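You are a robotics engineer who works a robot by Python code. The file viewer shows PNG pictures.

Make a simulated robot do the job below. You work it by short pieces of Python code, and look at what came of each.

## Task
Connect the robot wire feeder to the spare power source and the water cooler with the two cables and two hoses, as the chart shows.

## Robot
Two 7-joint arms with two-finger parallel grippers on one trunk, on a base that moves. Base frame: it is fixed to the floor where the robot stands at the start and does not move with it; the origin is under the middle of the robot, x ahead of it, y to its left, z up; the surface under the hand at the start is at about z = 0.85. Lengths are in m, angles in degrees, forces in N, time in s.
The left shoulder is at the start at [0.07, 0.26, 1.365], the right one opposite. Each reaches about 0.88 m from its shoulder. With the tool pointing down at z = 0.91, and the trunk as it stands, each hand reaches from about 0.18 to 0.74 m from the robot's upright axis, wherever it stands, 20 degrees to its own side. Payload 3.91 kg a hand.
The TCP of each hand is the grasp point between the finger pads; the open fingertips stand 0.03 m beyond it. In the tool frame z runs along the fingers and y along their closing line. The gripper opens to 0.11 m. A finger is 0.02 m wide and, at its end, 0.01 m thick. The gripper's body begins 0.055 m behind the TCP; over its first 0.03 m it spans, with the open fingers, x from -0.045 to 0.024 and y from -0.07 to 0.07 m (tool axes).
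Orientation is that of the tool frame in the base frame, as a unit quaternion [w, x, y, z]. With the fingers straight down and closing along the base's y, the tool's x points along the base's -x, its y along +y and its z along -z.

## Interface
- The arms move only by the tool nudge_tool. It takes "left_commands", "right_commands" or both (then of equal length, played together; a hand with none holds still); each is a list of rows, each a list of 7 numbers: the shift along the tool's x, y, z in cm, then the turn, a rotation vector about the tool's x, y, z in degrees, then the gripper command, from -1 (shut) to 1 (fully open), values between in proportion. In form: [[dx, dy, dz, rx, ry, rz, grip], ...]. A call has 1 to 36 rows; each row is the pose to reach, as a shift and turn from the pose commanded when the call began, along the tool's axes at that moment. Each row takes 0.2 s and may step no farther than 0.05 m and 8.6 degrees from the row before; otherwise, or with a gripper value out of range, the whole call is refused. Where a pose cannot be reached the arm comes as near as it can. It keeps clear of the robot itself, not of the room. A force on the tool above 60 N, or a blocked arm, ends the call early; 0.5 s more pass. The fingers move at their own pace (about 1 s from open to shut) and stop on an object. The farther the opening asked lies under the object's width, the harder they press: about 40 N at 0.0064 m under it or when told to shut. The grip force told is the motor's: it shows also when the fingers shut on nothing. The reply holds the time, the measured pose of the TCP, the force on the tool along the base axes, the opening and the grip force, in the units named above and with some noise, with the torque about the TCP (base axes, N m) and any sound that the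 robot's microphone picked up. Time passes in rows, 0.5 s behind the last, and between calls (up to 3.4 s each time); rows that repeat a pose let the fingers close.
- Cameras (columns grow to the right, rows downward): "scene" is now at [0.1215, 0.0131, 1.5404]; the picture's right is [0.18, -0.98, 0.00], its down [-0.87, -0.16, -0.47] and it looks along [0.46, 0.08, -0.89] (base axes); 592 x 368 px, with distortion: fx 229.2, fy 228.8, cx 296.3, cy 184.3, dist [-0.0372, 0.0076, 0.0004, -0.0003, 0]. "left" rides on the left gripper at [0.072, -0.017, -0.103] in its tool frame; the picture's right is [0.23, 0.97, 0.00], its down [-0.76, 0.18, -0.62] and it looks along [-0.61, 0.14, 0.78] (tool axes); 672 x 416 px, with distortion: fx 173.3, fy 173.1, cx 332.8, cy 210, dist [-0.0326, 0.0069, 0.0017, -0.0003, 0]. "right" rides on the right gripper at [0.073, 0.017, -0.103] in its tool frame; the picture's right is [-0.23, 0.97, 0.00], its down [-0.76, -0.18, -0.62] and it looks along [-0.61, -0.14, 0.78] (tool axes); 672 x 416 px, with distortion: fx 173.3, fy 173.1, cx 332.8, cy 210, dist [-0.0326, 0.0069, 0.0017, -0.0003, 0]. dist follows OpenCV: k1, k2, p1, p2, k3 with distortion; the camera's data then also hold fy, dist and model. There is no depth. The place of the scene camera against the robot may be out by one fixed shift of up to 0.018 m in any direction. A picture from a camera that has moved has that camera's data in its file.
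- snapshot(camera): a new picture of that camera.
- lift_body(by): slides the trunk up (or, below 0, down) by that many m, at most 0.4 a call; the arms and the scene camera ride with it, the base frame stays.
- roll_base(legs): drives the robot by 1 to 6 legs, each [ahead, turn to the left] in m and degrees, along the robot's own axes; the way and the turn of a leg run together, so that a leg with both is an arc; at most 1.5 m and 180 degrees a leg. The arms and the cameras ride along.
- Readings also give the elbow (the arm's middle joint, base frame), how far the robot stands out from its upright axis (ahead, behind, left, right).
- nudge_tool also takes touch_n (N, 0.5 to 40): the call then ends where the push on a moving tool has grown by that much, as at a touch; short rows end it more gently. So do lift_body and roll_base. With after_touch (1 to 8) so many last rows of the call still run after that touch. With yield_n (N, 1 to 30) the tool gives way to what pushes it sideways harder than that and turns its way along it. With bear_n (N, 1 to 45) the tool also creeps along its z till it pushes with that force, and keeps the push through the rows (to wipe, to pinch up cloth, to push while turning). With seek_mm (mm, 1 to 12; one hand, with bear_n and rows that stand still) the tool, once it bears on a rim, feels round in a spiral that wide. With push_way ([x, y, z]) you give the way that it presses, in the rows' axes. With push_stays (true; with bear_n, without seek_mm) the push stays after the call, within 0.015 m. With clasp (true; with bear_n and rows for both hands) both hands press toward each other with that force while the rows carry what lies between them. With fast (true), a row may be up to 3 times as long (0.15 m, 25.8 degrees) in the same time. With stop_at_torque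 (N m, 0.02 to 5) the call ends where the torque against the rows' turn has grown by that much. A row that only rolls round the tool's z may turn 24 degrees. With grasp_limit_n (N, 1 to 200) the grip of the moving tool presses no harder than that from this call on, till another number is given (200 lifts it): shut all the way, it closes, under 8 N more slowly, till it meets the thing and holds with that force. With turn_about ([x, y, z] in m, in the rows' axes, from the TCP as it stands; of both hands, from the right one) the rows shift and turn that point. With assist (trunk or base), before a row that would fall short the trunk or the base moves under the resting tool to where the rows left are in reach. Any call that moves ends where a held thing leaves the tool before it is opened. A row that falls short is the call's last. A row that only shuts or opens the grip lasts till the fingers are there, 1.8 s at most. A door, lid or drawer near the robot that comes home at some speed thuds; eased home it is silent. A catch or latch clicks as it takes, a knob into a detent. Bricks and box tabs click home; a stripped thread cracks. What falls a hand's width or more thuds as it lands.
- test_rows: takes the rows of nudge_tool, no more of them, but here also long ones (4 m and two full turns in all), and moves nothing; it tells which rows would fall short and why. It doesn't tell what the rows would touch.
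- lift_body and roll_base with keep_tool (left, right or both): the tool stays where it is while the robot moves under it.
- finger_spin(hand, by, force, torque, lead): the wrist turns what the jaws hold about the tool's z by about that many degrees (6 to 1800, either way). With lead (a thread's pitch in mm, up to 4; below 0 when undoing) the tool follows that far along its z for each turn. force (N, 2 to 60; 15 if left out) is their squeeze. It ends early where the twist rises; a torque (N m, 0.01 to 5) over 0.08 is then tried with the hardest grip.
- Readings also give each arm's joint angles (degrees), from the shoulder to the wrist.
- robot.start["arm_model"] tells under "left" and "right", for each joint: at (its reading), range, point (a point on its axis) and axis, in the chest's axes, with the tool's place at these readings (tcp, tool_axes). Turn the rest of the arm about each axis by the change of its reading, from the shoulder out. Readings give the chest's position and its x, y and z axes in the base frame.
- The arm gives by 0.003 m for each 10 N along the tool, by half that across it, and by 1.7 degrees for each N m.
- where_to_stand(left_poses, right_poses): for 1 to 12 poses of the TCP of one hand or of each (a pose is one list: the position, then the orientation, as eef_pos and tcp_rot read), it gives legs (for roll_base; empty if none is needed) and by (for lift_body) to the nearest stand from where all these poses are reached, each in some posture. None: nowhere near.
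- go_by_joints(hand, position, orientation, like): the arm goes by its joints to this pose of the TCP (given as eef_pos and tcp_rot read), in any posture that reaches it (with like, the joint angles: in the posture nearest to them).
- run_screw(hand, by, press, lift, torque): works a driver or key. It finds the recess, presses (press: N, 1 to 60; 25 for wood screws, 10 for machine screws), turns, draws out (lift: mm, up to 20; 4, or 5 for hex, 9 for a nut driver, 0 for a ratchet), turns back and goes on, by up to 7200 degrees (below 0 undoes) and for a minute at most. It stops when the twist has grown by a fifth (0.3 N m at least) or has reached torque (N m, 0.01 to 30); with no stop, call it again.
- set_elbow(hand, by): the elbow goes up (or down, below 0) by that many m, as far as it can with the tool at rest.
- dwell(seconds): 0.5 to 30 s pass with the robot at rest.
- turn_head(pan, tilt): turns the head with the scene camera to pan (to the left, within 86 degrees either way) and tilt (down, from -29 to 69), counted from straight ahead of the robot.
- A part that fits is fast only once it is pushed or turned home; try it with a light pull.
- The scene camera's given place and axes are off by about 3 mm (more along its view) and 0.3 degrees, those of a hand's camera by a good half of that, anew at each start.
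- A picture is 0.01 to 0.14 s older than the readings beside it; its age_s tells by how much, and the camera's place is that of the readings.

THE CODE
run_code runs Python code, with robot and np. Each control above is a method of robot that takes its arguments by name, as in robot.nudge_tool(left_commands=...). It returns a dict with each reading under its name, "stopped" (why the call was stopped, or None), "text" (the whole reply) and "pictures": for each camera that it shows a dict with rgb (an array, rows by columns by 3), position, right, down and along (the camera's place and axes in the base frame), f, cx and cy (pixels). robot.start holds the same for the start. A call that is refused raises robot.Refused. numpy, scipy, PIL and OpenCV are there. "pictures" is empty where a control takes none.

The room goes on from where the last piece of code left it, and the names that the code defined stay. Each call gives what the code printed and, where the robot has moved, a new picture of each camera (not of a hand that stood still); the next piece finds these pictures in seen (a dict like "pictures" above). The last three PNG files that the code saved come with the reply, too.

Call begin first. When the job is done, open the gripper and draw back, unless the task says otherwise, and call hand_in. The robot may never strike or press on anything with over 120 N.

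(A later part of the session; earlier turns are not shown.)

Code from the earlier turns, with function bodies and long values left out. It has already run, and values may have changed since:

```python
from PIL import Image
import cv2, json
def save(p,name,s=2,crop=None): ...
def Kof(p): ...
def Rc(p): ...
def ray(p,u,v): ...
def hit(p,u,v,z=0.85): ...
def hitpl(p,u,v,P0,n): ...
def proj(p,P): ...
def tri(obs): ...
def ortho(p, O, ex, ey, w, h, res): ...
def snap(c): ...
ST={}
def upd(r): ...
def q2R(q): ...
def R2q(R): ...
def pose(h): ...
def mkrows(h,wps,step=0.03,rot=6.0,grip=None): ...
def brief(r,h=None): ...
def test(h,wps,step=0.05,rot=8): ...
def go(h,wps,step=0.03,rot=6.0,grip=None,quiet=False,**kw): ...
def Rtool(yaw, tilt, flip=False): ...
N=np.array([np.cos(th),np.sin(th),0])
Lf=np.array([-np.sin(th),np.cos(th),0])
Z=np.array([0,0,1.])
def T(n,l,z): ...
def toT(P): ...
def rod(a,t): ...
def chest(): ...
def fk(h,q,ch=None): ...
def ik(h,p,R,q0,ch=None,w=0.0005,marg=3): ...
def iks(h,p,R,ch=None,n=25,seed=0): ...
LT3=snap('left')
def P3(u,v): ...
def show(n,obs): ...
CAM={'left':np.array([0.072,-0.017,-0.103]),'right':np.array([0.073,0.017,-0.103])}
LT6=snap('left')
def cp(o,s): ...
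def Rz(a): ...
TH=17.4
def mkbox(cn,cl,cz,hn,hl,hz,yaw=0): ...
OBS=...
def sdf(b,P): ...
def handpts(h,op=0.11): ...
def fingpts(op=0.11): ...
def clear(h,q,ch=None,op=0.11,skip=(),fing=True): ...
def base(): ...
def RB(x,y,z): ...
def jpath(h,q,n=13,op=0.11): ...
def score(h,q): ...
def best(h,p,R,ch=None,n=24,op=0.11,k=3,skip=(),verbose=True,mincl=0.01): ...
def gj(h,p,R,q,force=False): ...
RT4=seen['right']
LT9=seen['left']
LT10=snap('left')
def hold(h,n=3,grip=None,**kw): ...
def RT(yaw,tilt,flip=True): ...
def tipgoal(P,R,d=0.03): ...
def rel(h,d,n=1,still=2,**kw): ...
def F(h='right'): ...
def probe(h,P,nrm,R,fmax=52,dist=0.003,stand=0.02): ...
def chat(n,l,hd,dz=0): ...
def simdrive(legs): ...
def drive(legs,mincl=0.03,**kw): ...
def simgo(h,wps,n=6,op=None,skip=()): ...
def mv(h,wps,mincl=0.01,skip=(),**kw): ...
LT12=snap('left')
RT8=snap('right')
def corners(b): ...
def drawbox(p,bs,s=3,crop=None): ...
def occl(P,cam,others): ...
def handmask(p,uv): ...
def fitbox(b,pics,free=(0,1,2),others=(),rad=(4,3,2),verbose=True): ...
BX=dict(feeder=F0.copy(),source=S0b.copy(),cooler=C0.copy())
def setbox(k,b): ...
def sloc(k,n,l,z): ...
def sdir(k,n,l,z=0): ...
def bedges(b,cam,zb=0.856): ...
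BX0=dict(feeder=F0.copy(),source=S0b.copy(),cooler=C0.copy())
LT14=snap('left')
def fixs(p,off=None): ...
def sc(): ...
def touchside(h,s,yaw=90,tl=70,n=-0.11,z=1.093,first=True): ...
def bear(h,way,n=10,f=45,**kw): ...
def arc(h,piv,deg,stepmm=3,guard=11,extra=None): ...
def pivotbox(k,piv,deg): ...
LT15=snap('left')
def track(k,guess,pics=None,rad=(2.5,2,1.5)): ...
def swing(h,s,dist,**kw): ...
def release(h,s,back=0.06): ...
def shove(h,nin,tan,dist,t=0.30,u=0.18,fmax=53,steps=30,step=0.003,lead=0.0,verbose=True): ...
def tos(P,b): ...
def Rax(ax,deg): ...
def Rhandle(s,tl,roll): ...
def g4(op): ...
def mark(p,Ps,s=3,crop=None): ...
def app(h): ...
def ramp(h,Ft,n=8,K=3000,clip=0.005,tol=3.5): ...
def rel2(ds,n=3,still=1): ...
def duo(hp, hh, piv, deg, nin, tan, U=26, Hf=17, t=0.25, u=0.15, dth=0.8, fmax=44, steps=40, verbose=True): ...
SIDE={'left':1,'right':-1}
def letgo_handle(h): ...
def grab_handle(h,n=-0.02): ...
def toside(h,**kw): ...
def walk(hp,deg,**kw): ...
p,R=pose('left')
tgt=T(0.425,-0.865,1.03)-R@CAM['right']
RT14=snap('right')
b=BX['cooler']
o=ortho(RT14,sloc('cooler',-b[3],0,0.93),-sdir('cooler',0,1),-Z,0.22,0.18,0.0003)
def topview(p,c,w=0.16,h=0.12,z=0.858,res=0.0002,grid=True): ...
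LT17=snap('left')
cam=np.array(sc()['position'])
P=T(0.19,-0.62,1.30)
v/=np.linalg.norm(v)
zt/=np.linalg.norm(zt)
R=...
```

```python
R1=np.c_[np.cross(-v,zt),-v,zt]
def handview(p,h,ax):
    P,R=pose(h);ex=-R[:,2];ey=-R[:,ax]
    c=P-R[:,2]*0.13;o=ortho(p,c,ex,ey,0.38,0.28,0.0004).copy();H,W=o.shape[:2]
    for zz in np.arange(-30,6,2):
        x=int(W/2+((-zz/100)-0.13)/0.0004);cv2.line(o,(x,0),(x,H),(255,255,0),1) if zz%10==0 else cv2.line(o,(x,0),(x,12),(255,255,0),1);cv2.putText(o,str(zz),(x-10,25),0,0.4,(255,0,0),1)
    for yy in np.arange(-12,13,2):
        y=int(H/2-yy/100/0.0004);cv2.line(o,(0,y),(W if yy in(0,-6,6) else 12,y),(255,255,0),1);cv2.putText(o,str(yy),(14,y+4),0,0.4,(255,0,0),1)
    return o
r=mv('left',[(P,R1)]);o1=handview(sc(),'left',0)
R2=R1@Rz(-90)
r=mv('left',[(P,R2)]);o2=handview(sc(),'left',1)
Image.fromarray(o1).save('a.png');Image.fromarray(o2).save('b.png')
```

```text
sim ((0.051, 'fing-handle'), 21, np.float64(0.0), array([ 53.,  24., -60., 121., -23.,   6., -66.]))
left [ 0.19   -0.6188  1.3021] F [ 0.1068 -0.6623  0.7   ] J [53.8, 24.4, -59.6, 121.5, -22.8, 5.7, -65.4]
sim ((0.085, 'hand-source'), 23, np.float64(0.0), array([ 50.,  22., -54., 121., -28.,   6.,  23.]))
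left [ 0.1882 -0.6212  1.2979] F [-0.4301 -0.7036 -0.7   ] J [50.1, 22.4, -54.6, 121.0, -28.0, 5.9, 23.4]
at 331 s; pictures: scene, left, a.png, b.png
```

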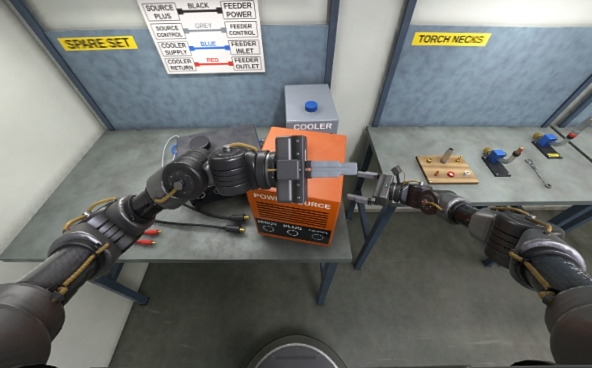

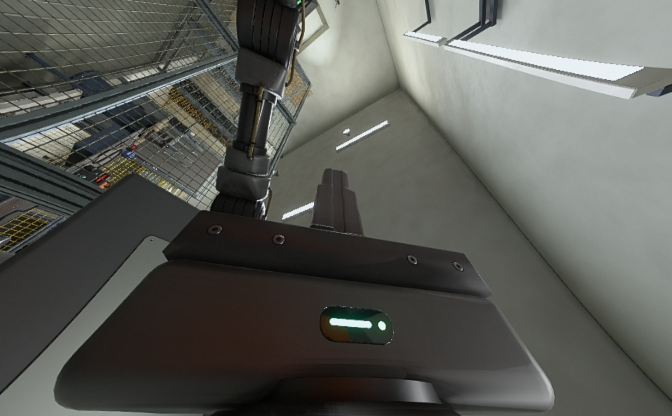

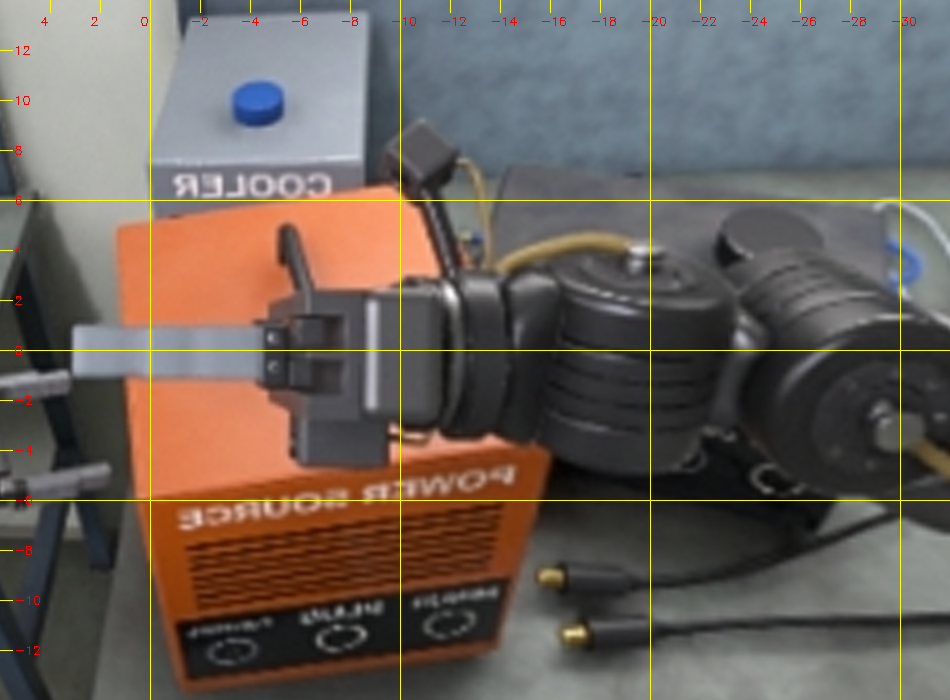

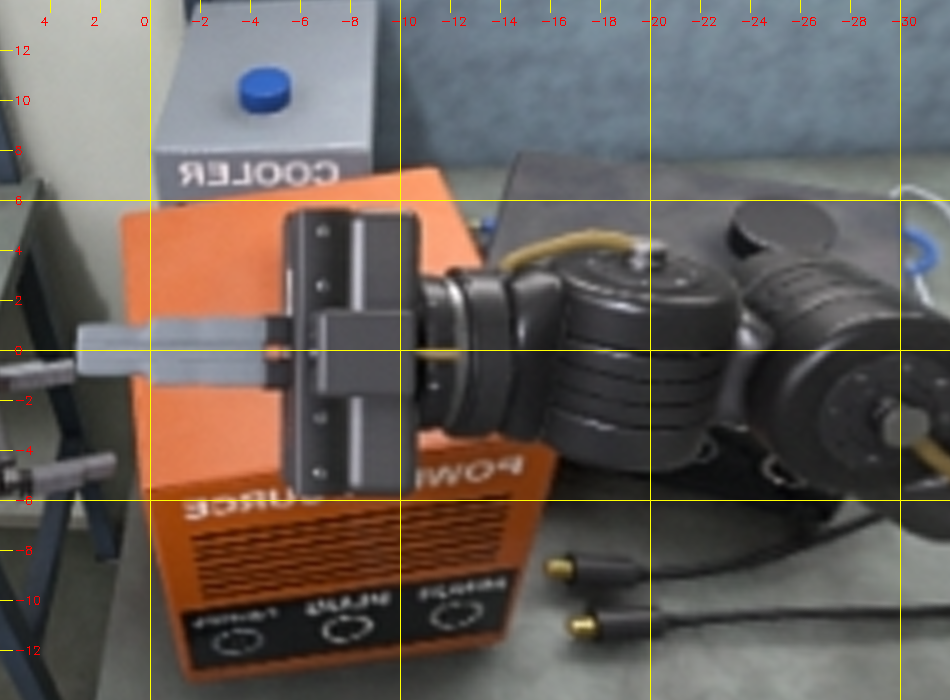

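```python
def boxpts(x0,x1,y0,y1,z0,z1,d=0.012):
    xs,ys,zs=[np.linspace(a,b,max(2,int(np.ceil(abs(b-a)/d))+1)) for a,b in((x0,x1),(y0,y1),(z0,z1))]
    G=np.array(np.meshgrid(xs,ys,zs,indexing='ij'));m=np.zeros(G.shape[1:],bool);m[[0,-1]]=1;m[:,[0,-1]]=1;m[:,:,[0,-1]]=1
    return G[:,m].T
_HC={}
def handpts(h,op=0.11):
    k=(h,round(op,3))
    if k not in _HC:
        c=CAM[h];w=max(0.054,op/2+0.016)
        sg=-np.sign(c[1]);Rcam=np.array([[0.23*sg,0.97,0],[-0.76,0.18*sg,-0.62],[-0.61,0.14*sg,0.78]]).T
        cam=boxpts(-0.014,0.014,-0.013,0.013,-0.02,0.003)@Rcam.T+c
        _HC[k]=np.vstack([boxpts(-0.024,0.024,-0.054,0.054,-0.106,-0.055),boxpts(-0.015,0.015,-w,w,-0.075,-0.045,0.03),boxpts(-0.046,-0.024,-0.016,0.016,-0.096,-0.058),cam,np.array([[0.05,c[1]*.6,-0.115],[0.065,c[1]*.8,-0.132]])])
    return _HC[k]
def fingpts(op=0.11):
    return np.array([(x,s*(op/2+t*(0.0105 if z>0 else 0.014)),z) for x in(-0.01,0.01) for s in(-1,1) for t in(0,1) for z in(0.03,0.015,0,-0.02,-0.04)])
WR=np.array([[0,0,z] for z in(-0.125,-0.14,-0.16,-0.19,-0.21,-0.24,-0.2675)]);WRr=np.array([.034,.035,.04,.052,.052,.05,.052])
def hclear(h,p,R,op,obs=None,fing=True,skip=()):
    H=handpts(h,op)@R.T+p;W=WR@R.T+p;Fp=fingpts(op)@R.T+p;out=[]
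    for k,b in (obs or OBS).items():
        if k in skip: continue
        if sdf(b,p[None])[0]>0.45: continue
        out+=[(round(float(sdf(b,H).min()),3),'hand-'+k),(round(float((sdf(b,W)-WRr).min()),3),'wrist-'+k)]
        if fing: out.append((round(float(sdf(b,Fp).min()),3),'fing-'+k))
    return sorted(out)[:3] if out else [(9,'none')]
def clear(h,q,ch=None,op=0.11,skip=(),fing=True):
    p,R,J=fk(h,q,ch);out=hclear(h,p,R,op,None,fing,skip)
    segs=[(J[1],J[2],.075),(J[2],J[3],.058),(J[3],J[3],.068),(J[3],J[4],.048),(J[4],J[5],.052)]
    P=np.vstack([a+(b-a)*np.linspace(0,1,8)[:,None] for a,b,r in segs]);rad=np.repeat([s[2] for s in segs],8)
    for k,b in OBS.items():
        if k not in skip: out.append((round(float((sdf(b,P)-rad).min()),3),'arm-'+k))
    return sorted(out)[:3]
def Rplug(axis,alpha,roll,flip):
    # plug points along the level axis; roll>0 leans the hand to the plug's left
    yaw=np.degrees(np.arctan2(axis[1],axis[0]));return Rax(axis,-roll)@Rtool(yaw,alpha,flip)
def gz(alpha,r,lift=0.0015):
    # tool z of the point where the plug's axis crosses the fingers' midline
    a=np.radians(alpha);return 0.03-((r-lift)-0.01*np.sin(a))/np.cos(a)
print(toT(Rplug(N,20,40,True)[:,2]),gz(0,.008),gz(30,.008),gz(45,.008))
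SOCK={'SUPPLY':('cooler',0.041,0.917),'RETURN':('cooler',-0.041,0.917)}
def sock(nm): k,l,z=SOCK[nm];return sloc(k,-BX[k][3],l,z),sdir(k,1,0)
def search(nm,sb,top=4):
    keep=BX['source'].copy();setbox('source',sb);S,ax=sock(nm);res=[]
    obs={k:OBS[k] for k in('table','feeder','source','cooler','table2','handle')}
    for flip in(True,False):
        for al in range(0,41,5):
            for roll in range(-90,91,10):
                h='left' if roll>0 else 'right';R=Rplug(ax,al,roll,flip)
                c=min(hclear(h,S-ax*(0.026+back)-R[:,2]*gz(al,0.008),R,0.016,obs,False)[0] for back in(0,0.02))
                res.append((c,flip,al,roll))
    setbox('source',keep)
    for side in(1,-1):
        rr=sorted([x for x in res if x[3]*side>0],key=lambda x:-x[0][0]);print('  ',nm,rr[:top])
cur=BX['source'].copy();pBL=sloc('source',0.113,0.102,0)
for nm_,sb in[('now',cur),('sq.075',np.r_[0.387,-0.586,0,cur[3:]]),('sq.11',np.r_[0.352,-0.586,0,cur[3:]]),('rot-25',pivotbox('source',pBL,-13.4)),('adv+rot',np.r_[0.368,-0.563,-11.6,cur[3:]])]:
    print(nm_,sb[:3])
    for nm in SOCK: search(nm,sb,2)
```

```text
[ 0.342  -0.604  -0.7198] 0.0235 0.02826794919243112 0.03080761184457488
now [  0.41    -0.565  -11.6347]
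   SUPPLY [((-0.031, 'hand-cooler'), True, 0, 10), ((-0.034, 'hand-source'), True, 0, 50)]
   SUPPLY [((-0.013, 'hand-cooler'), True, 5, -90), ((-0.013, 'hand-cooler'), True, 5, -80)]
   RETURN [((-0.041, 'hand-cooler'), True, 10, 10), ((-0.047, 'wrist-source'), True, 0, 50)]
   RETURN [((0.024, 'hand-cooler'), False, 10, -80), ((0.018, 'hand-cooler'), True, 5, -80)]
sq.075 [ 0.387 -0.586  0.   ]
   SUPPLY [((0.002, 'hand-cooler'), True, 0, 40), ((-0.003, 'wrist-source'), True, 0, 30)]
   SUPPLY [((-0.01, 'hand-source'), True, 10, -90), ((-0.01, 'hand-source'), True, 10, -80)]
   RETURN [((-0.027, 'wrist-feeder'), True, 5, 60), ((-0.033, 'hand-cooler'), True, 0, 60)]
   RETURN [((0.022, 'hand-source'), False, 10, -80), ((0.018, 'hand-cooler'), True, 5, -80)]
sq.11 [ 0.352 -0.586  0.   ]
   SUPPLY [((0.009, 'hand-cooler'), True, 5, 30), ((0.002, 'hand-cooler'), True, 0, 40)]
   SUPPLY [((0.003, 'hand-cooler'), True, 20, -90), ((0.003, 'hand-cooler'), True, 20, -80)]
   RETURN [((-0.019, 'hand-source'), False, 5, 10), ((-0.02, 'hand-cooler'), False, 0, 10)]
   RETURN [((0.025, 'hand-table'), True, 15, -80), ((0.025, 'hand-cooler'), True, 15, -70)]
rot-25 [  0.3957  -0.5325 -25.0347]
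   SUPPLY [((-0.031, 'hand-cooler'), True, 0, 10), ((-0.033, 'hand-source'), True, 0, 40)]
   SUPPLY [((0.003, 'hand-cooler'), True, 20, -90), ((0.003, 'hand-cooler'), True, 20, -80)]
   RETURN [((-0.02, 'hand-cooler'), False, 0, 10), ((-0.022, 'hand-source'), False, 5, 10)]
   RETURN [((0.034, 'hand-source'), True, 25, -70), ((0.032, 'hand-cooler'), True, 20, -70)]
adv+rot [  0.368  -0.563 -11.6  ]
   SUPPLY [((0.002, 'hand-cooler'), True, 0, 40), ((-0.006, 'wrist-source'), True, 0, 30)]
   SUPPLY [((0.003, 'hand-cooler'), True, 20, -90), ((0.003, 'hand-cooler'), True, 20, -80)]
   RETURN [((-0.02, 'hand-cooler'), False, 0, 10), ((-0.02, 'hand-cooler'), False, 0, 20)]
   RETURN [((0.03, 'hand-source'), True, 20, -70), ((0.026, 'hand-source'), True, 20, -60)]
at 331 s; pictures: none, as the robot has not moved
```

```python
for uv in[(0,520),(240,418),(460,326)]: print('wall',toT(hit(LT12,*cp((130,0),3)(*uv))))
for uv in[(905,388),(1050,255),(1195,125)]: print('wall',toT(hit(LT3,*cp((130,0),3)(*uv))))
print('post',toT(hit(RT8,*cp((0,0),3)(520,460))),toT(hit(RT8,*cp((0,0),3)(538,449))),'corner',toT(hit(RT8,*cp((0,0),3)(558,437))))
print('post14',toT(hit(RT14,*cp((200,30),4)(1265,176))),'edge',[toT(hit(RT14,*cp((200,30),4)(*uv))) for uv in[(430,785),(780,570),(1280,255)]])
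fitbox(BX['cooler'],[RT14,LT14,LT15],others=[BX['source'],BX['feeder']])
def search2(nm,sb,als,rolls,gs=(0.026,0.03),flips=(True,),top=3,cb=None):
    keep=BX['source'].copy();kc=BX['cooler'].copy();setbox('source',sb)
    if cb is not None: setbox('cooler',cb)
    S,ax=sock(nm);res=[]
    obs={k:OBS[k] for k in('table','feeder','source','cooler','table2','handle')}
    for flip in flips:
      for g in gs:
        for al in als:
            for roll in rolls:
                h='left' if roll>0 else 'right';R=Rplug(ax,al,roll,flip)
                c=min(hclear(h,S-ax*(g+back)-R[:,2]*gz(al,0.008),R,0.016,obs,False)[0] for back in(0,0.02))
                res.append((c,flip,g,al,roll))
    setbox('source',keep);setbox('cooler',kc);print('  ',nm,sorted(res,key=lambda x:-x[0][0])[:top])
pBR=sloc('source',0.113,-0.102,0)
for nm_,sb in[('0',pivotbox('source',pBR,11.6)),('+4',pivotbox('source',pBR,15.6)),('sq.11',np.r_[0.352,-0.586,0,cur[3:]])]:
    print(nm_,sb[:3],toT(pBR))
    search2('SUPPLY',sb,range(0,16,3),range(24,56,3));search2('RETURN',sb,range(0,26,5),range(-90,-39,10),flips=(True,False))
```

```text
wall [ 0.9277 -0.0819  0.85  ]
wall [ 0.9246 -0.2852  0.85  ]
wall [ 0.9224 -0.5255  0.85  ]
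wall [ 0.9187 -0.5208  0.85  ]
wall [ 0.9214 -0.3927  0.85  ]
wall [ 0.9246 -0.309   0.85  ]
post [ 0.9199 -0.69    0.85  ] [ 0.9264 -0.7111  0.85  ] corner [ 0.9332 -0.7351  0.85  ]
post14 [ 0.9189 -0.6885  0.85  ] edge [array([ 0.4197, -0.7299,  0.85  ]), array([ 0.5638, -0.7328,  0.85  ]), array([ 0.8475, -0.7341,  0.85  ])]
[ 0.754  -0.6081  0.819   0.134   0.0952  1.0964] n 194 med 0.32
0 [ 0.3871 -0.5857 -0.0347] [ 0.5001 -0.6877  0.    ]
   SUPPLY [((0.001, 'wrist-source'), True, 0.026, 0, 39), ((-0.001, 'wrist-feeder'), True, 0.026, 0, 42), ((-0.002, 'wrist-source'), True, 0.026, 0, 36)]
   RETURN [((0.022, 'hand-source'), False, 0.026, 10, -80), ((0.021, 'hand-cooler'), True, 0.03, 5, -80), ((0.021, 'hand-cooler'), False, 0.03, 5, -80)]
+4 [ 0.3803 -0.5938  3.9653] [ 0.5001 -0.6877  0.    ]
   SUPPLY [((0.006, 'hand-cooler'), True, 0.03, 0, 33), ((0.006, 'hand-cooler'), True, 0.03, 0, 36), ((0.006, 'hand-cooler'), True, 0.03, 0, 39)]
   RETURN [((0.022, 'hand-source'), False, 0.026, 10, -80), ((0.021, 'hand-cooler'), True, 0.03, 5, -80), ((0.021, 'hand-cooler'), False, 0.03, 5, -80)]
sq.11 [ 0.352 -0.586  0.   ] [ 0.5001 -0.6877  0.    ]
   SUPPLY [((0.01, 'hand-cooler'), True, 0.026, 6, 36), ((0.01, 'hand-cooler'), True, 0.03, 3, 33), ((0.01, 'hand-cooler'), True, 0.03, 3, 36)]
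   RETURN [((0.026, 'hand-table'), True, 0.03, 10, -80), ((0.026, 'hand-table'), False, 0.03, 10, -80), ((0.025, 'hand-table'), True, 0.026, 15, -80)]
at 331 s; pictures: none, as the robot has not moved
```

```python
OBS['table']=mkbox(0.566,-0.128,0.83,0.355,0.603,0.02)
def grab_handle(h,n=-0.02):
    s=SIDE[h];Hh=sloc('source',n,0.0,1.150);R=Rhandle(s,25,35);p=tipgoal(Hh,R,0.011)
    p0=pose(h)[0];up=p0.copy();up[2]=max(p0[2],1.20)
    r=mv(h,[(up,None),(p-R[:,2]*0.06,R)],grip=g4(0.034))
    if not r: return None
    r=go(h,[(p,R)],step=0.005,touch_n=6,quiet=True)
    if r['stopped']: return None
    r=hold(h,6,grip=-1);print('handle',ST[h+'_opening'],F(h));return r if 0.011<ST[h+'_opening']<0.017 else None
def duo(hp,hh,piv,deg,nin,tan,U=24,Hf=14,t=0.25,u=0.15,dth=0.7,fmax=45,steps=45,verbose=True):
    sg=np.sign(deg);tipf=lambda:pose(hp)[0]+pose(hp)[1][:,2]*0.03
    t0=tipf();h0=pose(hh)[0];ang=0;started=False;mx=[0,0];ca=0
    def ang_of(a,b): a=(a-piv)[:2];b=(b-piv)[:2];return np.degrees(np.arctan2(a[0]*b[1]-a[1]*b[0],a@b))
    for i in range(steps):
        if sg*ang>=abs(deg)-0.4: print('reached');break
        f=app(hp);g=app(hh);Q=Rz(ang);n_,t_=Q@nin,Q@tan
        if np.linalg.norm(f)>fmax: print('force cap');break
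        if abs((pose(hh)[0]-h0)[2])>0.008: print('handle slipping');break
        fn=f@n_;started=started or fn>27
        a=sg*min(dth*(1 if fn<38 else 0.4),abs(deg)-sg*ang) if started else 0
        tp=tipf();dp=Rz(a)@(tp-piv)+piv-tp
        ph=pose(hh)[0];dh=Rz(a)@(ph-piv)+piv-ph;tr=np.cross(Z*sg,(ph-piv)*np.array([1,1,0]));tr/=np.linalg.norm(tr)
        if not started: dn=0.007 if fn<14 else 0.003;dp=dp+n_*dn;fn+=dn*1500
        dp=dp+t_*np.clip((t*fn-f@t_)/6000,-0.002,0.0015)+Z*np.clip((u*fn-f[2])/6000,-0.0015,0.0015)
        e=(Z*U+tr*Hf-g)/6000;e*=min(1,0.002/(np.linalg.norm(e)+1e-9));dh=dh+e
        da=(ang+a*0.7-ca) if started else 0;ca+=da
        r=rel2({hp:(dp,Z*da*0.5),hh:(dh,Z*da)},n=4)
        ang=ang_of(t0,tipf())
        mx=[max(mx[0],np.linalg.norm(app(hp))),max(mx[1],np.linalg.norm(app(hh)))]
        if verbose: print(i,'ang',round(ang,2),round(ang_of(h0,pose(hh)[0]),2),'push',toT(app(hp)).round(0),'hold',toT(app(hh)).round(0),'dz',round((pose(hh)[0]-h0)[2],4),ST[hh+'_opening'])
        if r['stopped']: print(r['stopped']);break
    print('turned',round(ang,2),'steps',i,'max',np.round(mx))
    return ang
def walk(hp,deg,**kw):
    s=SIDE[hp];hh='left' if hp=='right' else 'right'
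    piv=sloc('source',0.113,-s*0.102,0)
    tr=np.cross(Z*np.sign(deg),(pose(hh)[0]-piv)*np.array([1,1,0]));tr/=np.linalg.norm(tr)
    for i in range(6):
        e=Z*23+tr*12-app(hh)
        if np.linalg.norm(e)<5: break
        d=e/3000;d*=min(1,0.005/np.linalg.norm(d));r=rel(hh,d,n=3,still=1)
    ang=duo(hp,hh,piv,deg,sdir('source',0,-s),sdir('source',-1,0),**kw)
    track('source',pivotbox('source',piv,ang))
r=mv('left',[(T(0.25,-0.40,1.24),RT(-80,72))])
ok=r and toside('left')
if ok: ok=mv('right',[(T(0.38,-0.84,1.0),None)]) and grab_handle('right')
print(bool(ok))
```

```text
sim ((0.1, 'hand-handle'), 17, np.float64(0.0), array([  58.,   59.,  -57.,  127.,  -34.,   11., -104.]))
left [ 0.252  -0.3992  1.2415] F [0.4657 0.4828 0.4   ] J [59.1, 59.3, -57.0, 127.1, -34.3, 11.3, -103.2]
sim ((0.101, 'fing-source'), 22, np.float64(0.0), array([  69.,   54.,  -65.,   95.,  -48.,   40., -125.]))
left [ 0.3376 -0.3307  1.2154] F [-0.0242 -0.4116 -0.8   ] J [68.5, 54.3, -63.8, 95.8, -48.4, 40.0, -125.4]
sim ((0.02, 'fing-source'), 37, np.float64(0.0), array([  59.,   49.,  -69.,   92.,  -42.,   35., -134.]))
left [ 0.3326 -0.3696  1.1079] F [ 0.3988 -1.0681  0.4   ] J [59.2, 48.5, -68.6, 91.6, -42.0, 34.8, -134.0]
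contact [ 0.3272 -0.4151  1.0965] face off 0.0032 True
sim ((0.048, 'fing-source'), 38, np.float64(0.0), array([  48.,   54.,  -79.,   77.,   -5.,   37., -125.]))
right [ 0.3804 -0.8404  1.0007] F [0.1253 0.0655 0.5   ] J [47.8, 54.2, -79.2, 76.9, -4.7, 36.5, -125.4]
sim ((0.027, 'fing-source'), 15, np.float64(0.0), array([ 89.,  26., -80., 115., -69., -27.,  11.]))
right [ 0.3538 -0.5882  1.2052] F [-0.0242 -0.4116 -0.3   ] J [88.6, 25.6, -78.6, 114.6, -70.3, -27.4, 10.7]
handle 0.0137 [-0.1838  1.4199  1.8   ]
True
at 353 s; pictures: scene, right, left
```

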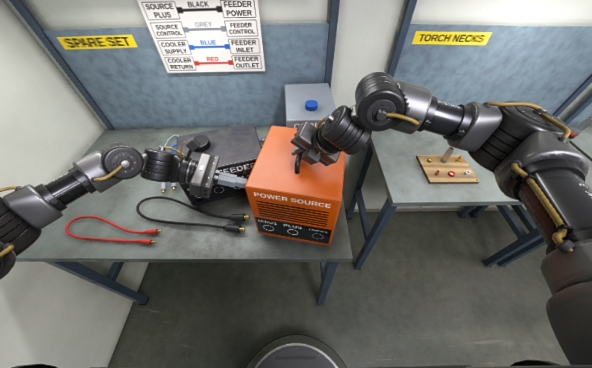

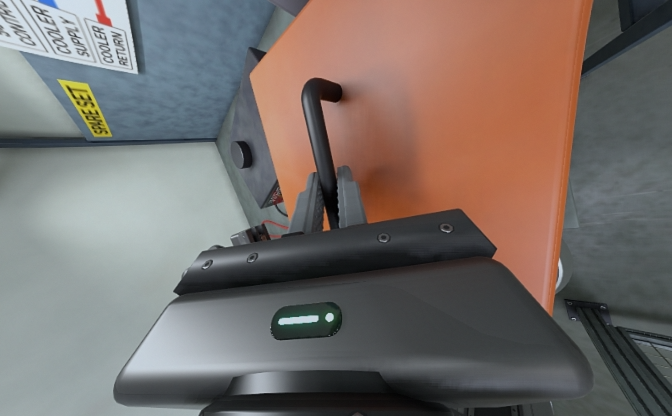

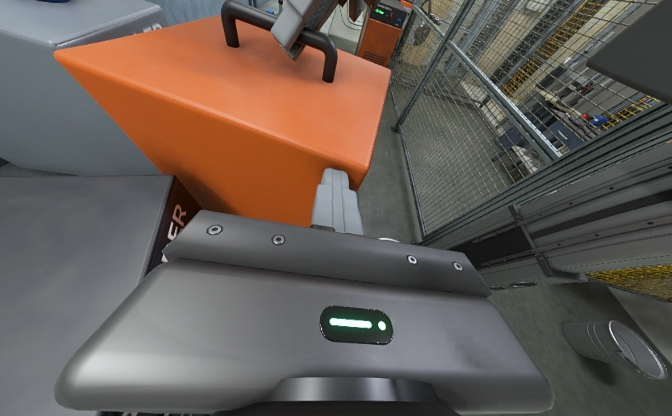

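```python
walk('left',15.3)
print([toT(sloc('source',n,l,0))[:2] for n in(-.113,.113) for l in(-.102,.102)])
```

```text
0 ang -0.09 0.0 push [-4. -6.  1.] hold [-7. -5. 21.] dz 0.0001 0.0137
1 ang -0.06 -0.03 push [ -4. -16.  -0.] hold [-10.  -4.  22.] dz 0.0001 0.0137
2 ang -0.06 -0.03 push [ -7. -23.   2.] hold [-8. -3. 20.] dz 0.0001 0.0137
3 ang -0.06 -0.03 push [ -7. -25.   1.] hold [-8. -4. 20.] dz 0.0001 0.0137
4 ang -0.04 -0.03 push [-12. -30.   2.] hold [-7. -3. 22.] dz 0.0002 0.0137
5 ang 0.18 0.0 push [-15. -31.   4.] hold [-11.  -7.  21.] dz 0.0002 0.0137
6 ang 1.26 1.18 push [-12. -32.   2.] hold [-8. -7. 24.] dz -0.0003 0.0137
7 ang 2.1 2.41 push [-12. -30.   3.] hold [-9. -9. 26.] dz -0.0004 0.0137
8 ang 2.99 2.67 push [ -7. -31.   3.] hold [-8. -9. 22.] dz 0.001 0.0137
9 ang 4.37 4.16 push [ -4. -29.   6.] hold [ -7. -11.  23.] dz 0.001 0.014
10 ang 4.39 4.16 push [-11. -31.   3.] hold [ -6. -11.  23.] dz 0.0011 0.0136
11 ang 5.57 5.6 push [ -6. -31.   5.] hold [ -9. -11.  23.] dz 0.0007 0.0136
12 ang 6.94 6.43 push [ -5. -28.   5.] hold [-5. -9. 25.] dz 0.001 0.0139
13 ang 6.82 6.45 push [ -7. -32.   4.] hold [-10. -13.  23.] dz 0.0012 0.0136
14 ang 7.64 7.36 push [ -8. -32.   5.] hold [ -7. -10.  23.] dz 0.0008 0.0136
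15 ang 8.64 8.26 push [ -6. -32.   3.] hold [ -8. -12.  21.] dz 0.001 0.0136
16 ang 9.27 8.84 push [ -6. -31.   4.] hold [ -7. -11.  23.] dz 0.0008 0.0136
17 ang 10.45 10.17 push [ -3. -29.   7.] hold [ -4. -11.  26.] dz 0.001 0.0136
18 ang 10.8 10.27 push [ -4. -29.   4.] hold [ -6. -12.  26.] dz 0.0018 0.0136
19 ang 11.88 11.33 push [ -1. -30.   2.] hold [ -6. -11.  24.] dz 0.0019 0.0136
20 ang 11.91 11.4 push [ -6. -35.   4.] hold [ -8. -12.  21.] dz 0.0019 0.0136
21 ang 13.38 12.48 push [ -2. -32.   5.] hold [ -7. -12.  24.] dz 0.0028 0.0136
22 ang 14.37 13.38 push [  0. -30.   4.] hold [ -6. -11.  23.] dz 0.0027 0.0136
23 ang 15.05 14.22 push [ -4. -29.   3.] hold [ -6. -12.  23.] dz 0.0038 0.0136
reached
turned 15.05 steps 24 max [35. 29.]
[ 0.3764 -0.5841  4.4733  0.1343  0.1238  1.112 ] n 100 med 0.22
source from start [-0.0854  0.0048  4.8212]
[array([ 0.2717, -0.6946]), array([ 0.2558, -0.4912]), array([ 0.497, -0.677]), array([ 0.4811, -0.4736])]
at 383 s; pictures: scene, right, left
```

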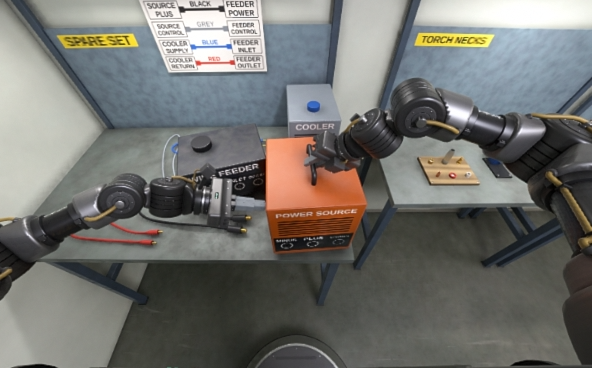

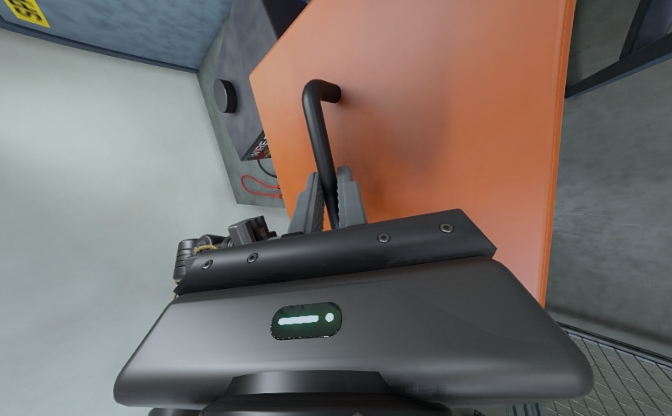

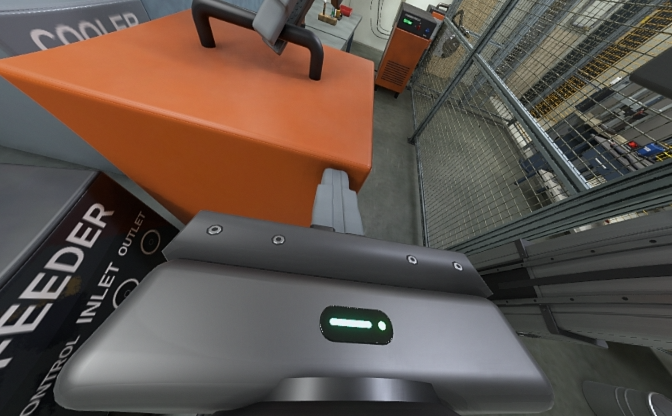

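```python
release('left',1,0.06);letgo_handle('right')
r=mv('right',[(T(0.36,-0.76,1.23),RT(30,50))],grip=-1)
r=mv('left',[(T(0.28,-0.38,1.22),RT(-70,65)),(T(0.37,-0.42,1.23),RT(-30,50))],grip=-1)
r=drive([[0.13,0]])
track('source',BX['source']);track('cooler',BX['cooler'],[sc(),snap('left'),snap('right')])
def coolpush(h,z=1.055,back=0.02):
    s=SIDE[h];R=RT(-s*28,42);P=sloc('cooler',-BX['cooler'][3],s*0.062,z)
    return tipgoal(P-sdir('cooler',1,0)*back,R),R
for h in SIDE:
    p,R=coolpush(h);print(h,simgo(h,[(p+Z*0.1,R),(p,R),(p+N*0.06,R)],op=0,skip=('cooler',)))
```

```text
released [ 0.5426 -0.2748 -0.2   ] None
sim ((0.044, 'fing-handle'), 19, np.float64(0.0), array([ 86.,  53., -76., 124., -60., -26., -59.]))
right [ 0.3592 -0.7582  1.2303] F [-0.4415 -0.0712 -0.5   ] J [87.1, 53.1, -76.2, 124.9, -60.2, -26.1, -57.3]
sim ((0.045, 'fing-source'), 10, np.float64(0.0), array([ 84.,  35., -70., 122., -74., -36., -44.]))
left [ 0.3742 -0.4161  1.2277] F [ 1.1451 -0.3588  0.7   ] J [83.9, 35.8, -71.8, 120.8, -71.8, -36.0, -46.0]
sim ((0.09, 'left', 'fing-source', array([-0.12, -0.53,  0.  ]), -1), array([-0.078, -0.535,  0.   ]), -0.5999999999999979)
base [-0.0773 -0.5345  0.    ] -0.9 None
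[ 0.3759 -0.5862  4.1981  0.1343  0.1238  1.112 ] n 101 med 0.28
source from start [-0.0859  0.0027  4.5461]
[ 0.7557 -0.609   2.3509  0.134   0.0952  1.0964] n 219 med 0.51
cooler from start [-0.0019 -0.0049  3.0451]
left ((-0.007, 'hand-source'), 12, np.float64(0.0), array([ 77.,   9., -85.,  66., -45., -29., -77.]))
right ((-0.003, 'hand-source'), 24, np.float64(0.0), array([ 77.,  26., -86.,  75., -43., -21., -83.]))
at 401 s; pictures: scene, right, left
```

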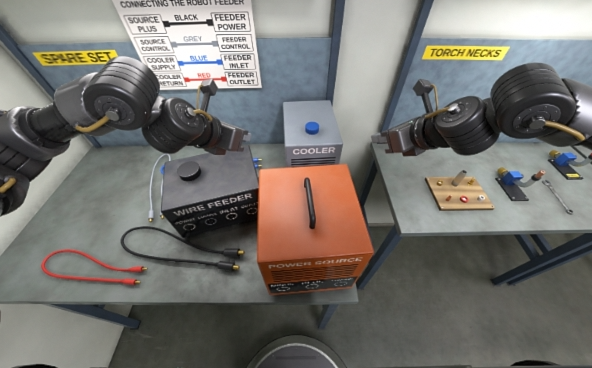

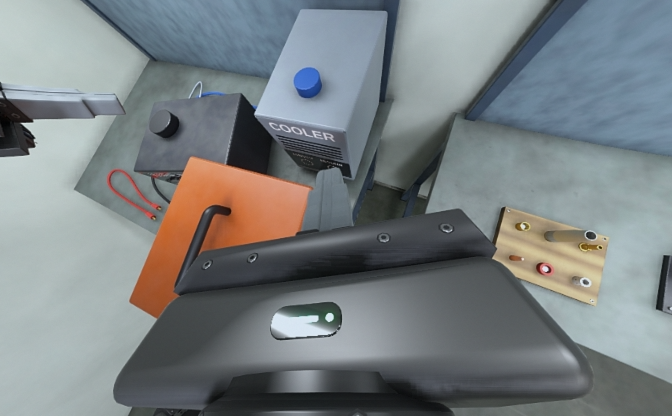

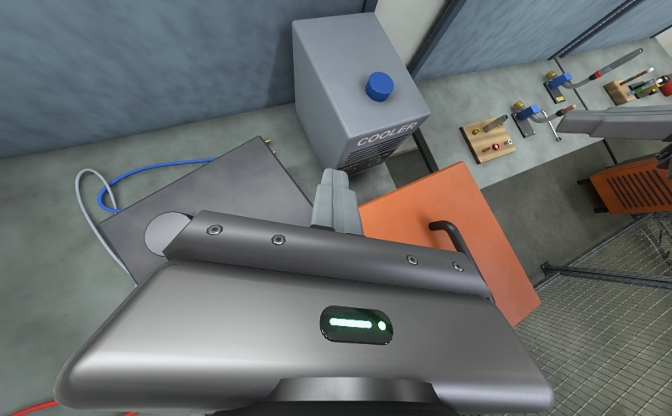

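```python
def coolpush(h,z=1.068,back=0.018):
    s=SIDE[h];R=RT(-s*28,38);P=sloc('cooler',-BX['cooler'][3],s*0.064,z)
    return tipgoal(P-sdir('cooler',1,0)*back,R),R
def touch(h,d,dist=0.04,f=4,step=0.002):
    p,R=pose(h);r=upd(robot.nudge_tool(**{h+'_commands':mkrows(h,[(p+np.array(d)*dist,R)],step)},touch_n=f))
    print(h,'touch' if r['stopped'] else 'NO touch',toT(pose(h)[0]+pose(h)[1][:,2]*0.03),'went',round((pose(h)[0]-p)@d,4));return r
for h in SIDE:
    p,R=coolpush(h);r=mv(h,[(p+Z*0.09,R),(p,R)],mincl=0.005)
    if r: touch(h,sdir('cooler',1,0),0.03)
```

```text
sim ((0.005, 'hand-source'), 12, np.float64(0.0), array([ 78.,  11., -83.,  79., -58., -34., -64.]))
left [ 0.5882 -0.5413  1.0909] F [-0.5783  0.4956 -0.2   ] J [79.8, 11.8, -86.1, 80.2, -56.3, -32.2, -62.0]
left touch [ 0.6054 -0.5512  1.067 ] went 0.001
sim ((0.006, 'fing-cooler'), 21, np.float64(0.0), array([ 79.,  30., -86.,  89., -52., -25., -72.]))
right [ 0.5889 -0.6862  1.093 ] F [ 0.3575 -0.5312  0.    ] J [78.5, 30.2, -84.3, 89.6, -53.2, -26.3, -71.5]
right touch [ 0.6111 -0.6781  1.0693] went 0.0057
at 409 s; pictures: scene, right, left
```

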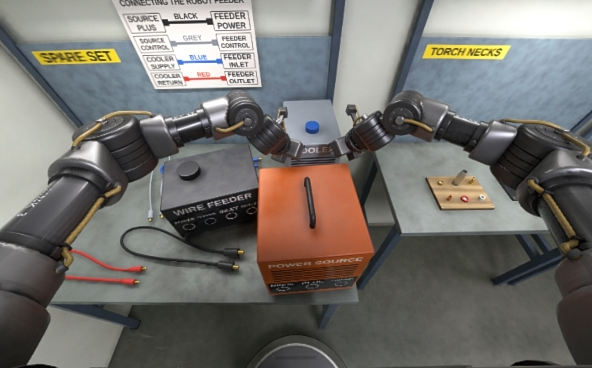

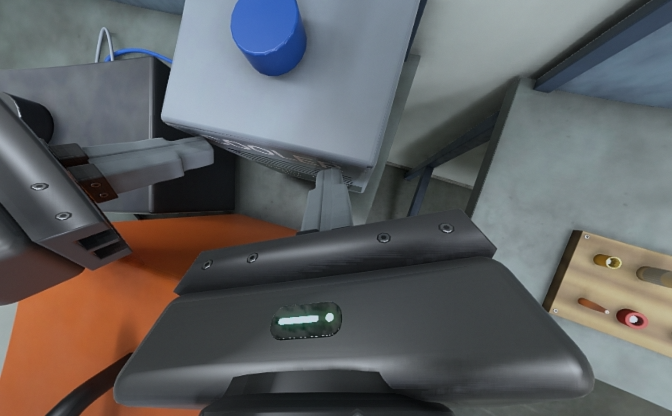

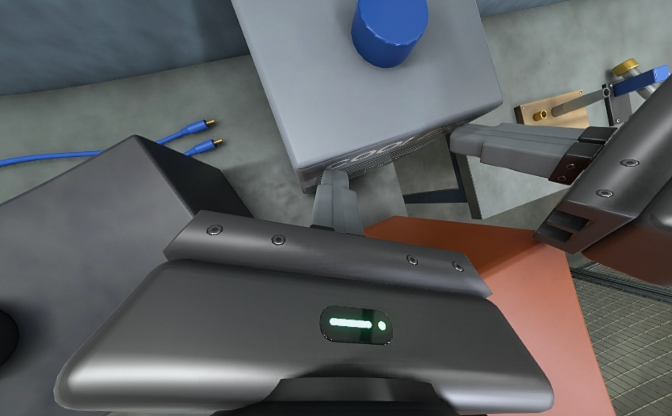

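```python
def push2(d,goal,fmax=43,steps=30,verbose=True):
    P0={h:pose(h)[0] for h in SIDE}
    for i in range(steps):
        m={h:(pose(h)[0]-P0[h])@d for h in SIDE};f={h:app(h) for h in SIDE}
        if all(m[h]>=goal[h]-0.001 for h in SIDE): print('reached');break
        if max(np.linalg.norm(f[h]) for h in SIDE)>fmax: print('force cap');break
        ds={}
        for h in SIDE:
            o='left' if h=='right' else 'right';fn=f[h]@d
            dn=0.006 if fn<18 else (0.003 if fn<30 else 0.002)
            dn+=np.clip((f[o]@d-fn)/6000,-0.0015,0.0015)
            if m[h]>=goal[h]-0.001: dn=0
            lat=f[h]-d*fn;ds[h]=(d*dn-np.clip(lat/8000,-0.001,0.001),np.zeros(3))
        r=rel2(ds,n=3)
        if verbose: print(i,[(toT(pose(h)[0]-P0[h]).round(4),toT(app(h)).round(0)) for h in SIDE])
        if r['stopped']: print(r['stopped']);break
    return {h:(pose(h)[0]-P0[h])@d for h in SIDE}
m=push2(N,{'left':0.026,'right':0.022})
r=rel2({h:(-N*0.03,np.zeros(3)) for h in SIDE},n=8);print(F('left'),F('right'))
g=BX['cooler'].copy();g[0]+=(m['left']+m['right'])/2;track('cooler',g,[sc(),snap('left'),snap('right')])
```

```text
0 [(array([0.0002, 0.    , 0.0001]), array([ 7., -1.,  3.])), (array([0.0002, 0.    , 0.0002]), array([9., 2., 1.]))]
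1 [(array([0.0007, 0.0004, 0.0006]), array([17., -2.,  2.])), (array([ 0.0005, -0.0001,  0.0003]), array([16.,  2.,  4.]))]
2 [(array([0.0018, 0.0012, 0.0009]), array([26., -1.,  4.])), (array([0.0022, 0.0003, 0.0009]), array([25.,  0.,  4.]))]
3 [(array([0.0028, 0.0005, 0.0022]), array([28., -3.,  2.])), (array([0.0036, 0.0008, 0.0026]), array([27.,  1.,  2.]))]
4 [(array([0.0042, 0.0008, 0.0038]), array([30., -4., -1.])), (array([ 0.0048, -0.0001,  0.0035]), array([30.,  1.,  0.]))]
5 [(array([0.0047, 0.002 , 0.0056]), array([27., -2., -2.])), (array([ 0.0059, -0.0001,  0.0047]), array([35.,  1., -3.]))]
6 [(array([0.008 , 0.0018, 0.0085]), array([34., -2., -4.])), (array([0.0082, 0.0003, 0.0068]), array([28.,  1., -3.]))]
7 [(array([0.0092, 0.0003, 0.009 ]), array([31., -1., -4.])), (array([ 0.0104, -0.0007,  0.008 ]), array([36.,  1., -6.]))]
8 [(array([0.0109, 0.0016, 0.01  ]), array([35., -3., -6.])), (array([0.0114, 0.0003, 0.0102]), array([33.,  3., -6.]))]
9 [(array([ 0.0116, -0.0006,  0.0115]), array([34., -1., -7.])), (array([0.0116, 0.0012, 0.0115]), array([36.,  0., -7.]))]
10 [(array([0.0133, 0.0009, 0.0138]), array([34., -1., -8.])), (array([ 0.0137, -0.0002,  0.0121]), array([36.,  2., -9.]))]
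11 [(array([0.0138, 0.0021, 0.0154]), array([37., -2., -7.])), (array([0.0155, 0.0002, 0.0143]), array([35.,  1., -6.]))]
12 [(array([0.0138, 0.0022, 0.0154]), array([39., -1., -6.])), (array([0.0156, 0.0002, 0.0144]), array([38., -0., -6.]))]
13 [(array([0.014 , 0.0022, 0.0155]), array([42., -1., -4.])), (array([0.0157, 0.0001, 0.0145]), array([42., -0., -6.]))]
14 [(array([0.0204, 0.0108, 0.0161]), array([ 39., -11.,  -2.])), (array([0.0166, 0.0085, 0.0141]), array([ 44., -11.,  -1.]))]
force cap
[-14.8388  -3.2095  -9.5   ] [-15.8931   6.1334  -9.1   ]
[ 0.7725 -0.6105  1.723   0.134   0.0952  1.0964] n 95 med 0.71
cooler from start [ 0.0149 -0.0064  2.4171]
at 425 s; pictures: scene, right, left
```

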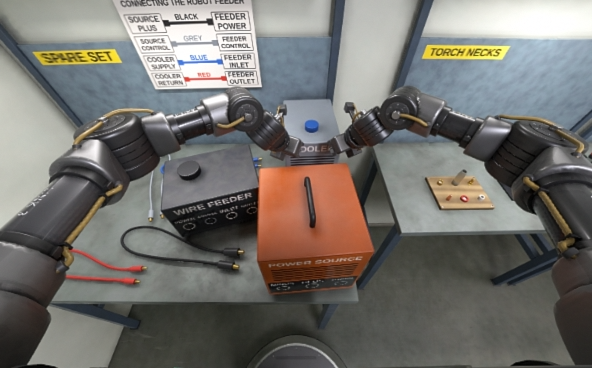

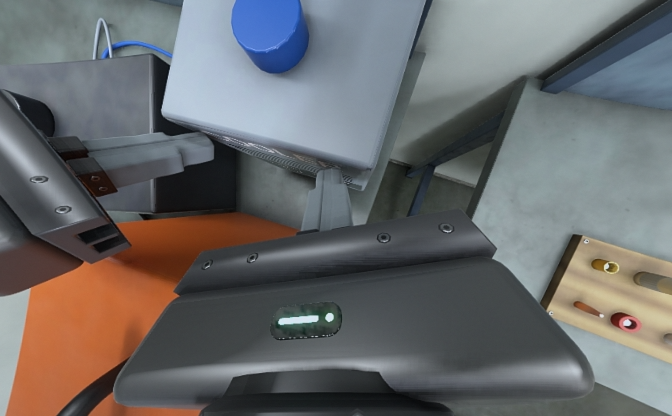

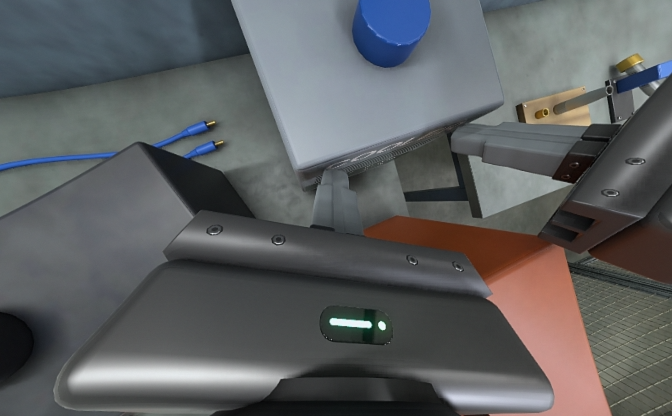

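```python
for i in range(8):
    f={h:app(h) for h in SIDE}
    if max(np.linalg.norm(v) for v in f.values())<3: break
    r=rel2({h:(-N*0.004-Z*0.003,np.zeros(3)) for h in SIDE},n=4)
    print([(toT(pose(h)[0]+pose(h)[1][:,2]*0.03),toT(app(h)).round(0)) for h in SIDE]);brief(r,'left') if 'sound' in r['text'] else None
r=rel2({h:(-N*0.006+Z*0.05,np.zeros(3)) for h in SIDE},n=5)
g=BX['cooler'].copy();g[0]=0.757;track('cooler',g,[sc(),snap('left'),snap('right')],rad=(4,3,2))
Image.fromarray(drawbox(snap('left'),[BX['cooler']],3,(100,0,600,260))).save('a.png')
```

```text
[(array([ 0.613 , -0.5486,  1.067 ]), array([9., 2., 2.])), (array([ 0.6176, -0.6751,  1.0687]), array([10., -5.,  5.]))]
[(array([ 0.6124, -0.5468,  1.0666]), array([ 2.,  0., -1.])), (array([ 0.617, -0.676,  1.068]), array([ 3., -3., -2.]))]
[(array([ 0.6102, -0.5472,  1.0637]), array([-0.,  0.,  0.])), (array([ 0.6147, -0.6783,  1.0637]), array([-0., -0., -1.]))]
[ 0.7605 -0.6097  1.616   0.134   0.0952  1.0964] n 184 med 0.53
cooler from start [ 0.0029 -0.0056  2.3102]
at 430 s; pictures: scene, right, left, a.png
```

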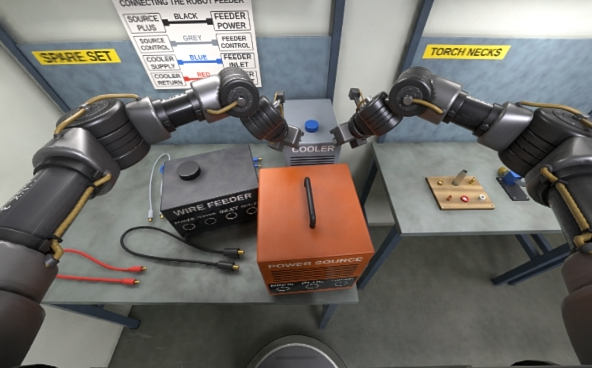

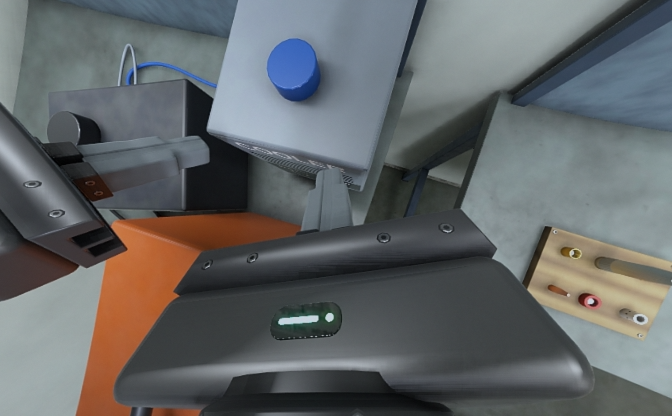

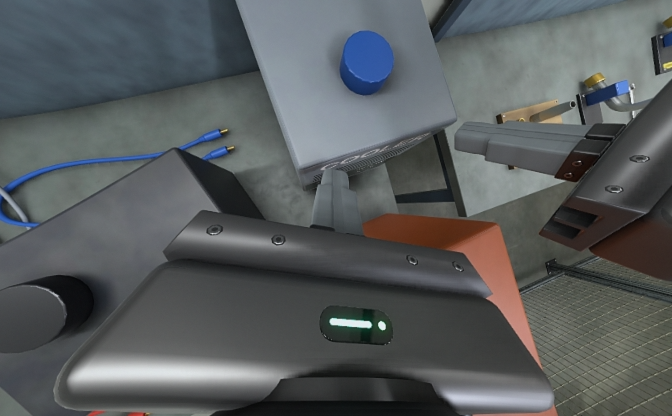

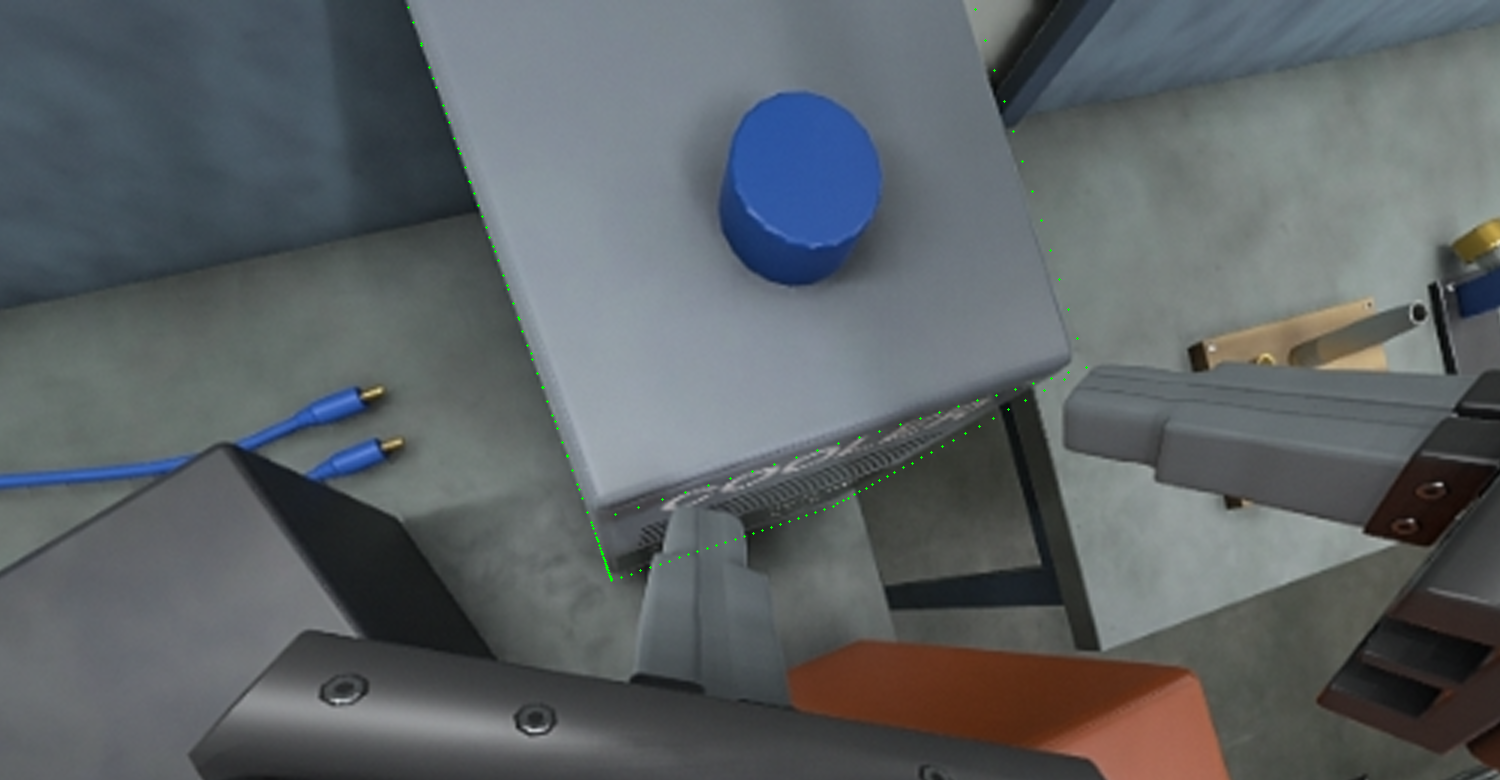

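```python
track('feeder',BX['feeder'],[sc(),snap('left'),snap('right')])
Fb=np.r_[BX0['feeder']]
o=ortho(LT10,T(Fb[0],Fb[1],0.93)+Rz(TH+Fb[2])@np.array([-Fb[3],0,0]),-Rz(TH+Fb[2])[:,1],-Z,0.32,0.12,0.00025)
Sb=BX0['source'];o2=ortho(RT4,T(Sb[0],Sb[1],0.93)+Rz(TH+Sb[2])@np.array([-Sb[3],0,0]),-Rz(TH+Sb[2])[:,1],-Z,0.32,0.12,0.00025)
Image.fromarray(np.vstack([o,o2])).save('a.png')
LEGS=[T(0.26,-0.685,0),T(0.26,0.43,0),T(0.47,-0.99,0),T(-0.59,-0.89,0)]
def baseok(n,l):
    return n<=0.005 and l<0.14 and all(np.linalg.norm(T(n,l,0)-g)>0.335 for g in LEGS) and not(l<-0.8 and n<-0.26)
def chain(h,poses,ch,q0s,op):
    bestr=None
    for q0 in q0s:
        q=np.array(q0,float);sc_=99;cl=(9,'');qs=[]
        for p,R in poses:
            q,e=ik(h,p,R,q,ch,marg=1)
            if e>0.01: sc_=-100*e-50;break
            sc_=min(sc_,score(h,q));c=clear(h,q,ch,op,fing=False);c=[x for x in c if x[1].startswith('arm')]
            if c and c[0]<cl: cl=c[0]
            qs.append(q.round())
        v=min(sc_,25)-(60 if cl[0]<0.015 else 0)
        if bestr is None or v>bestr[0]: bestr=(round(v),cl,qs)
    return bestr
Q0S=[[60,45,-85,95,-30,0,-100],[85,30,-85,95,-55,-10,0],[85,30,-85,95,-55,-10,110]]
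def stands(h,poses,ns,ls,hds,dzs=(0,),op=0.02,top=4,q0s=None):
    out=[]
    for n in ns:
        for l in ls:
            if not baseok(n,l): continue
            for hd in hds:
                for dz in dzs:
                    r=chain(h,poses,chat(n,l,hd,dz),q0s or Q0S[:1],op);out.append((r[0],(n,l,hd,dz),r[1],r[2]))
    out.sort(key=lambda x:-x[0])
    for o in out[:top]: print(o)
    return out
```

```text
[ 0.5715 -0.269  15.7828  0.1072  0.1476  1.0248] n 106 med 0.57
feeder from start [ 0.0083  0.0008 -1.2131]
at 430 s; pictures: a.png
```

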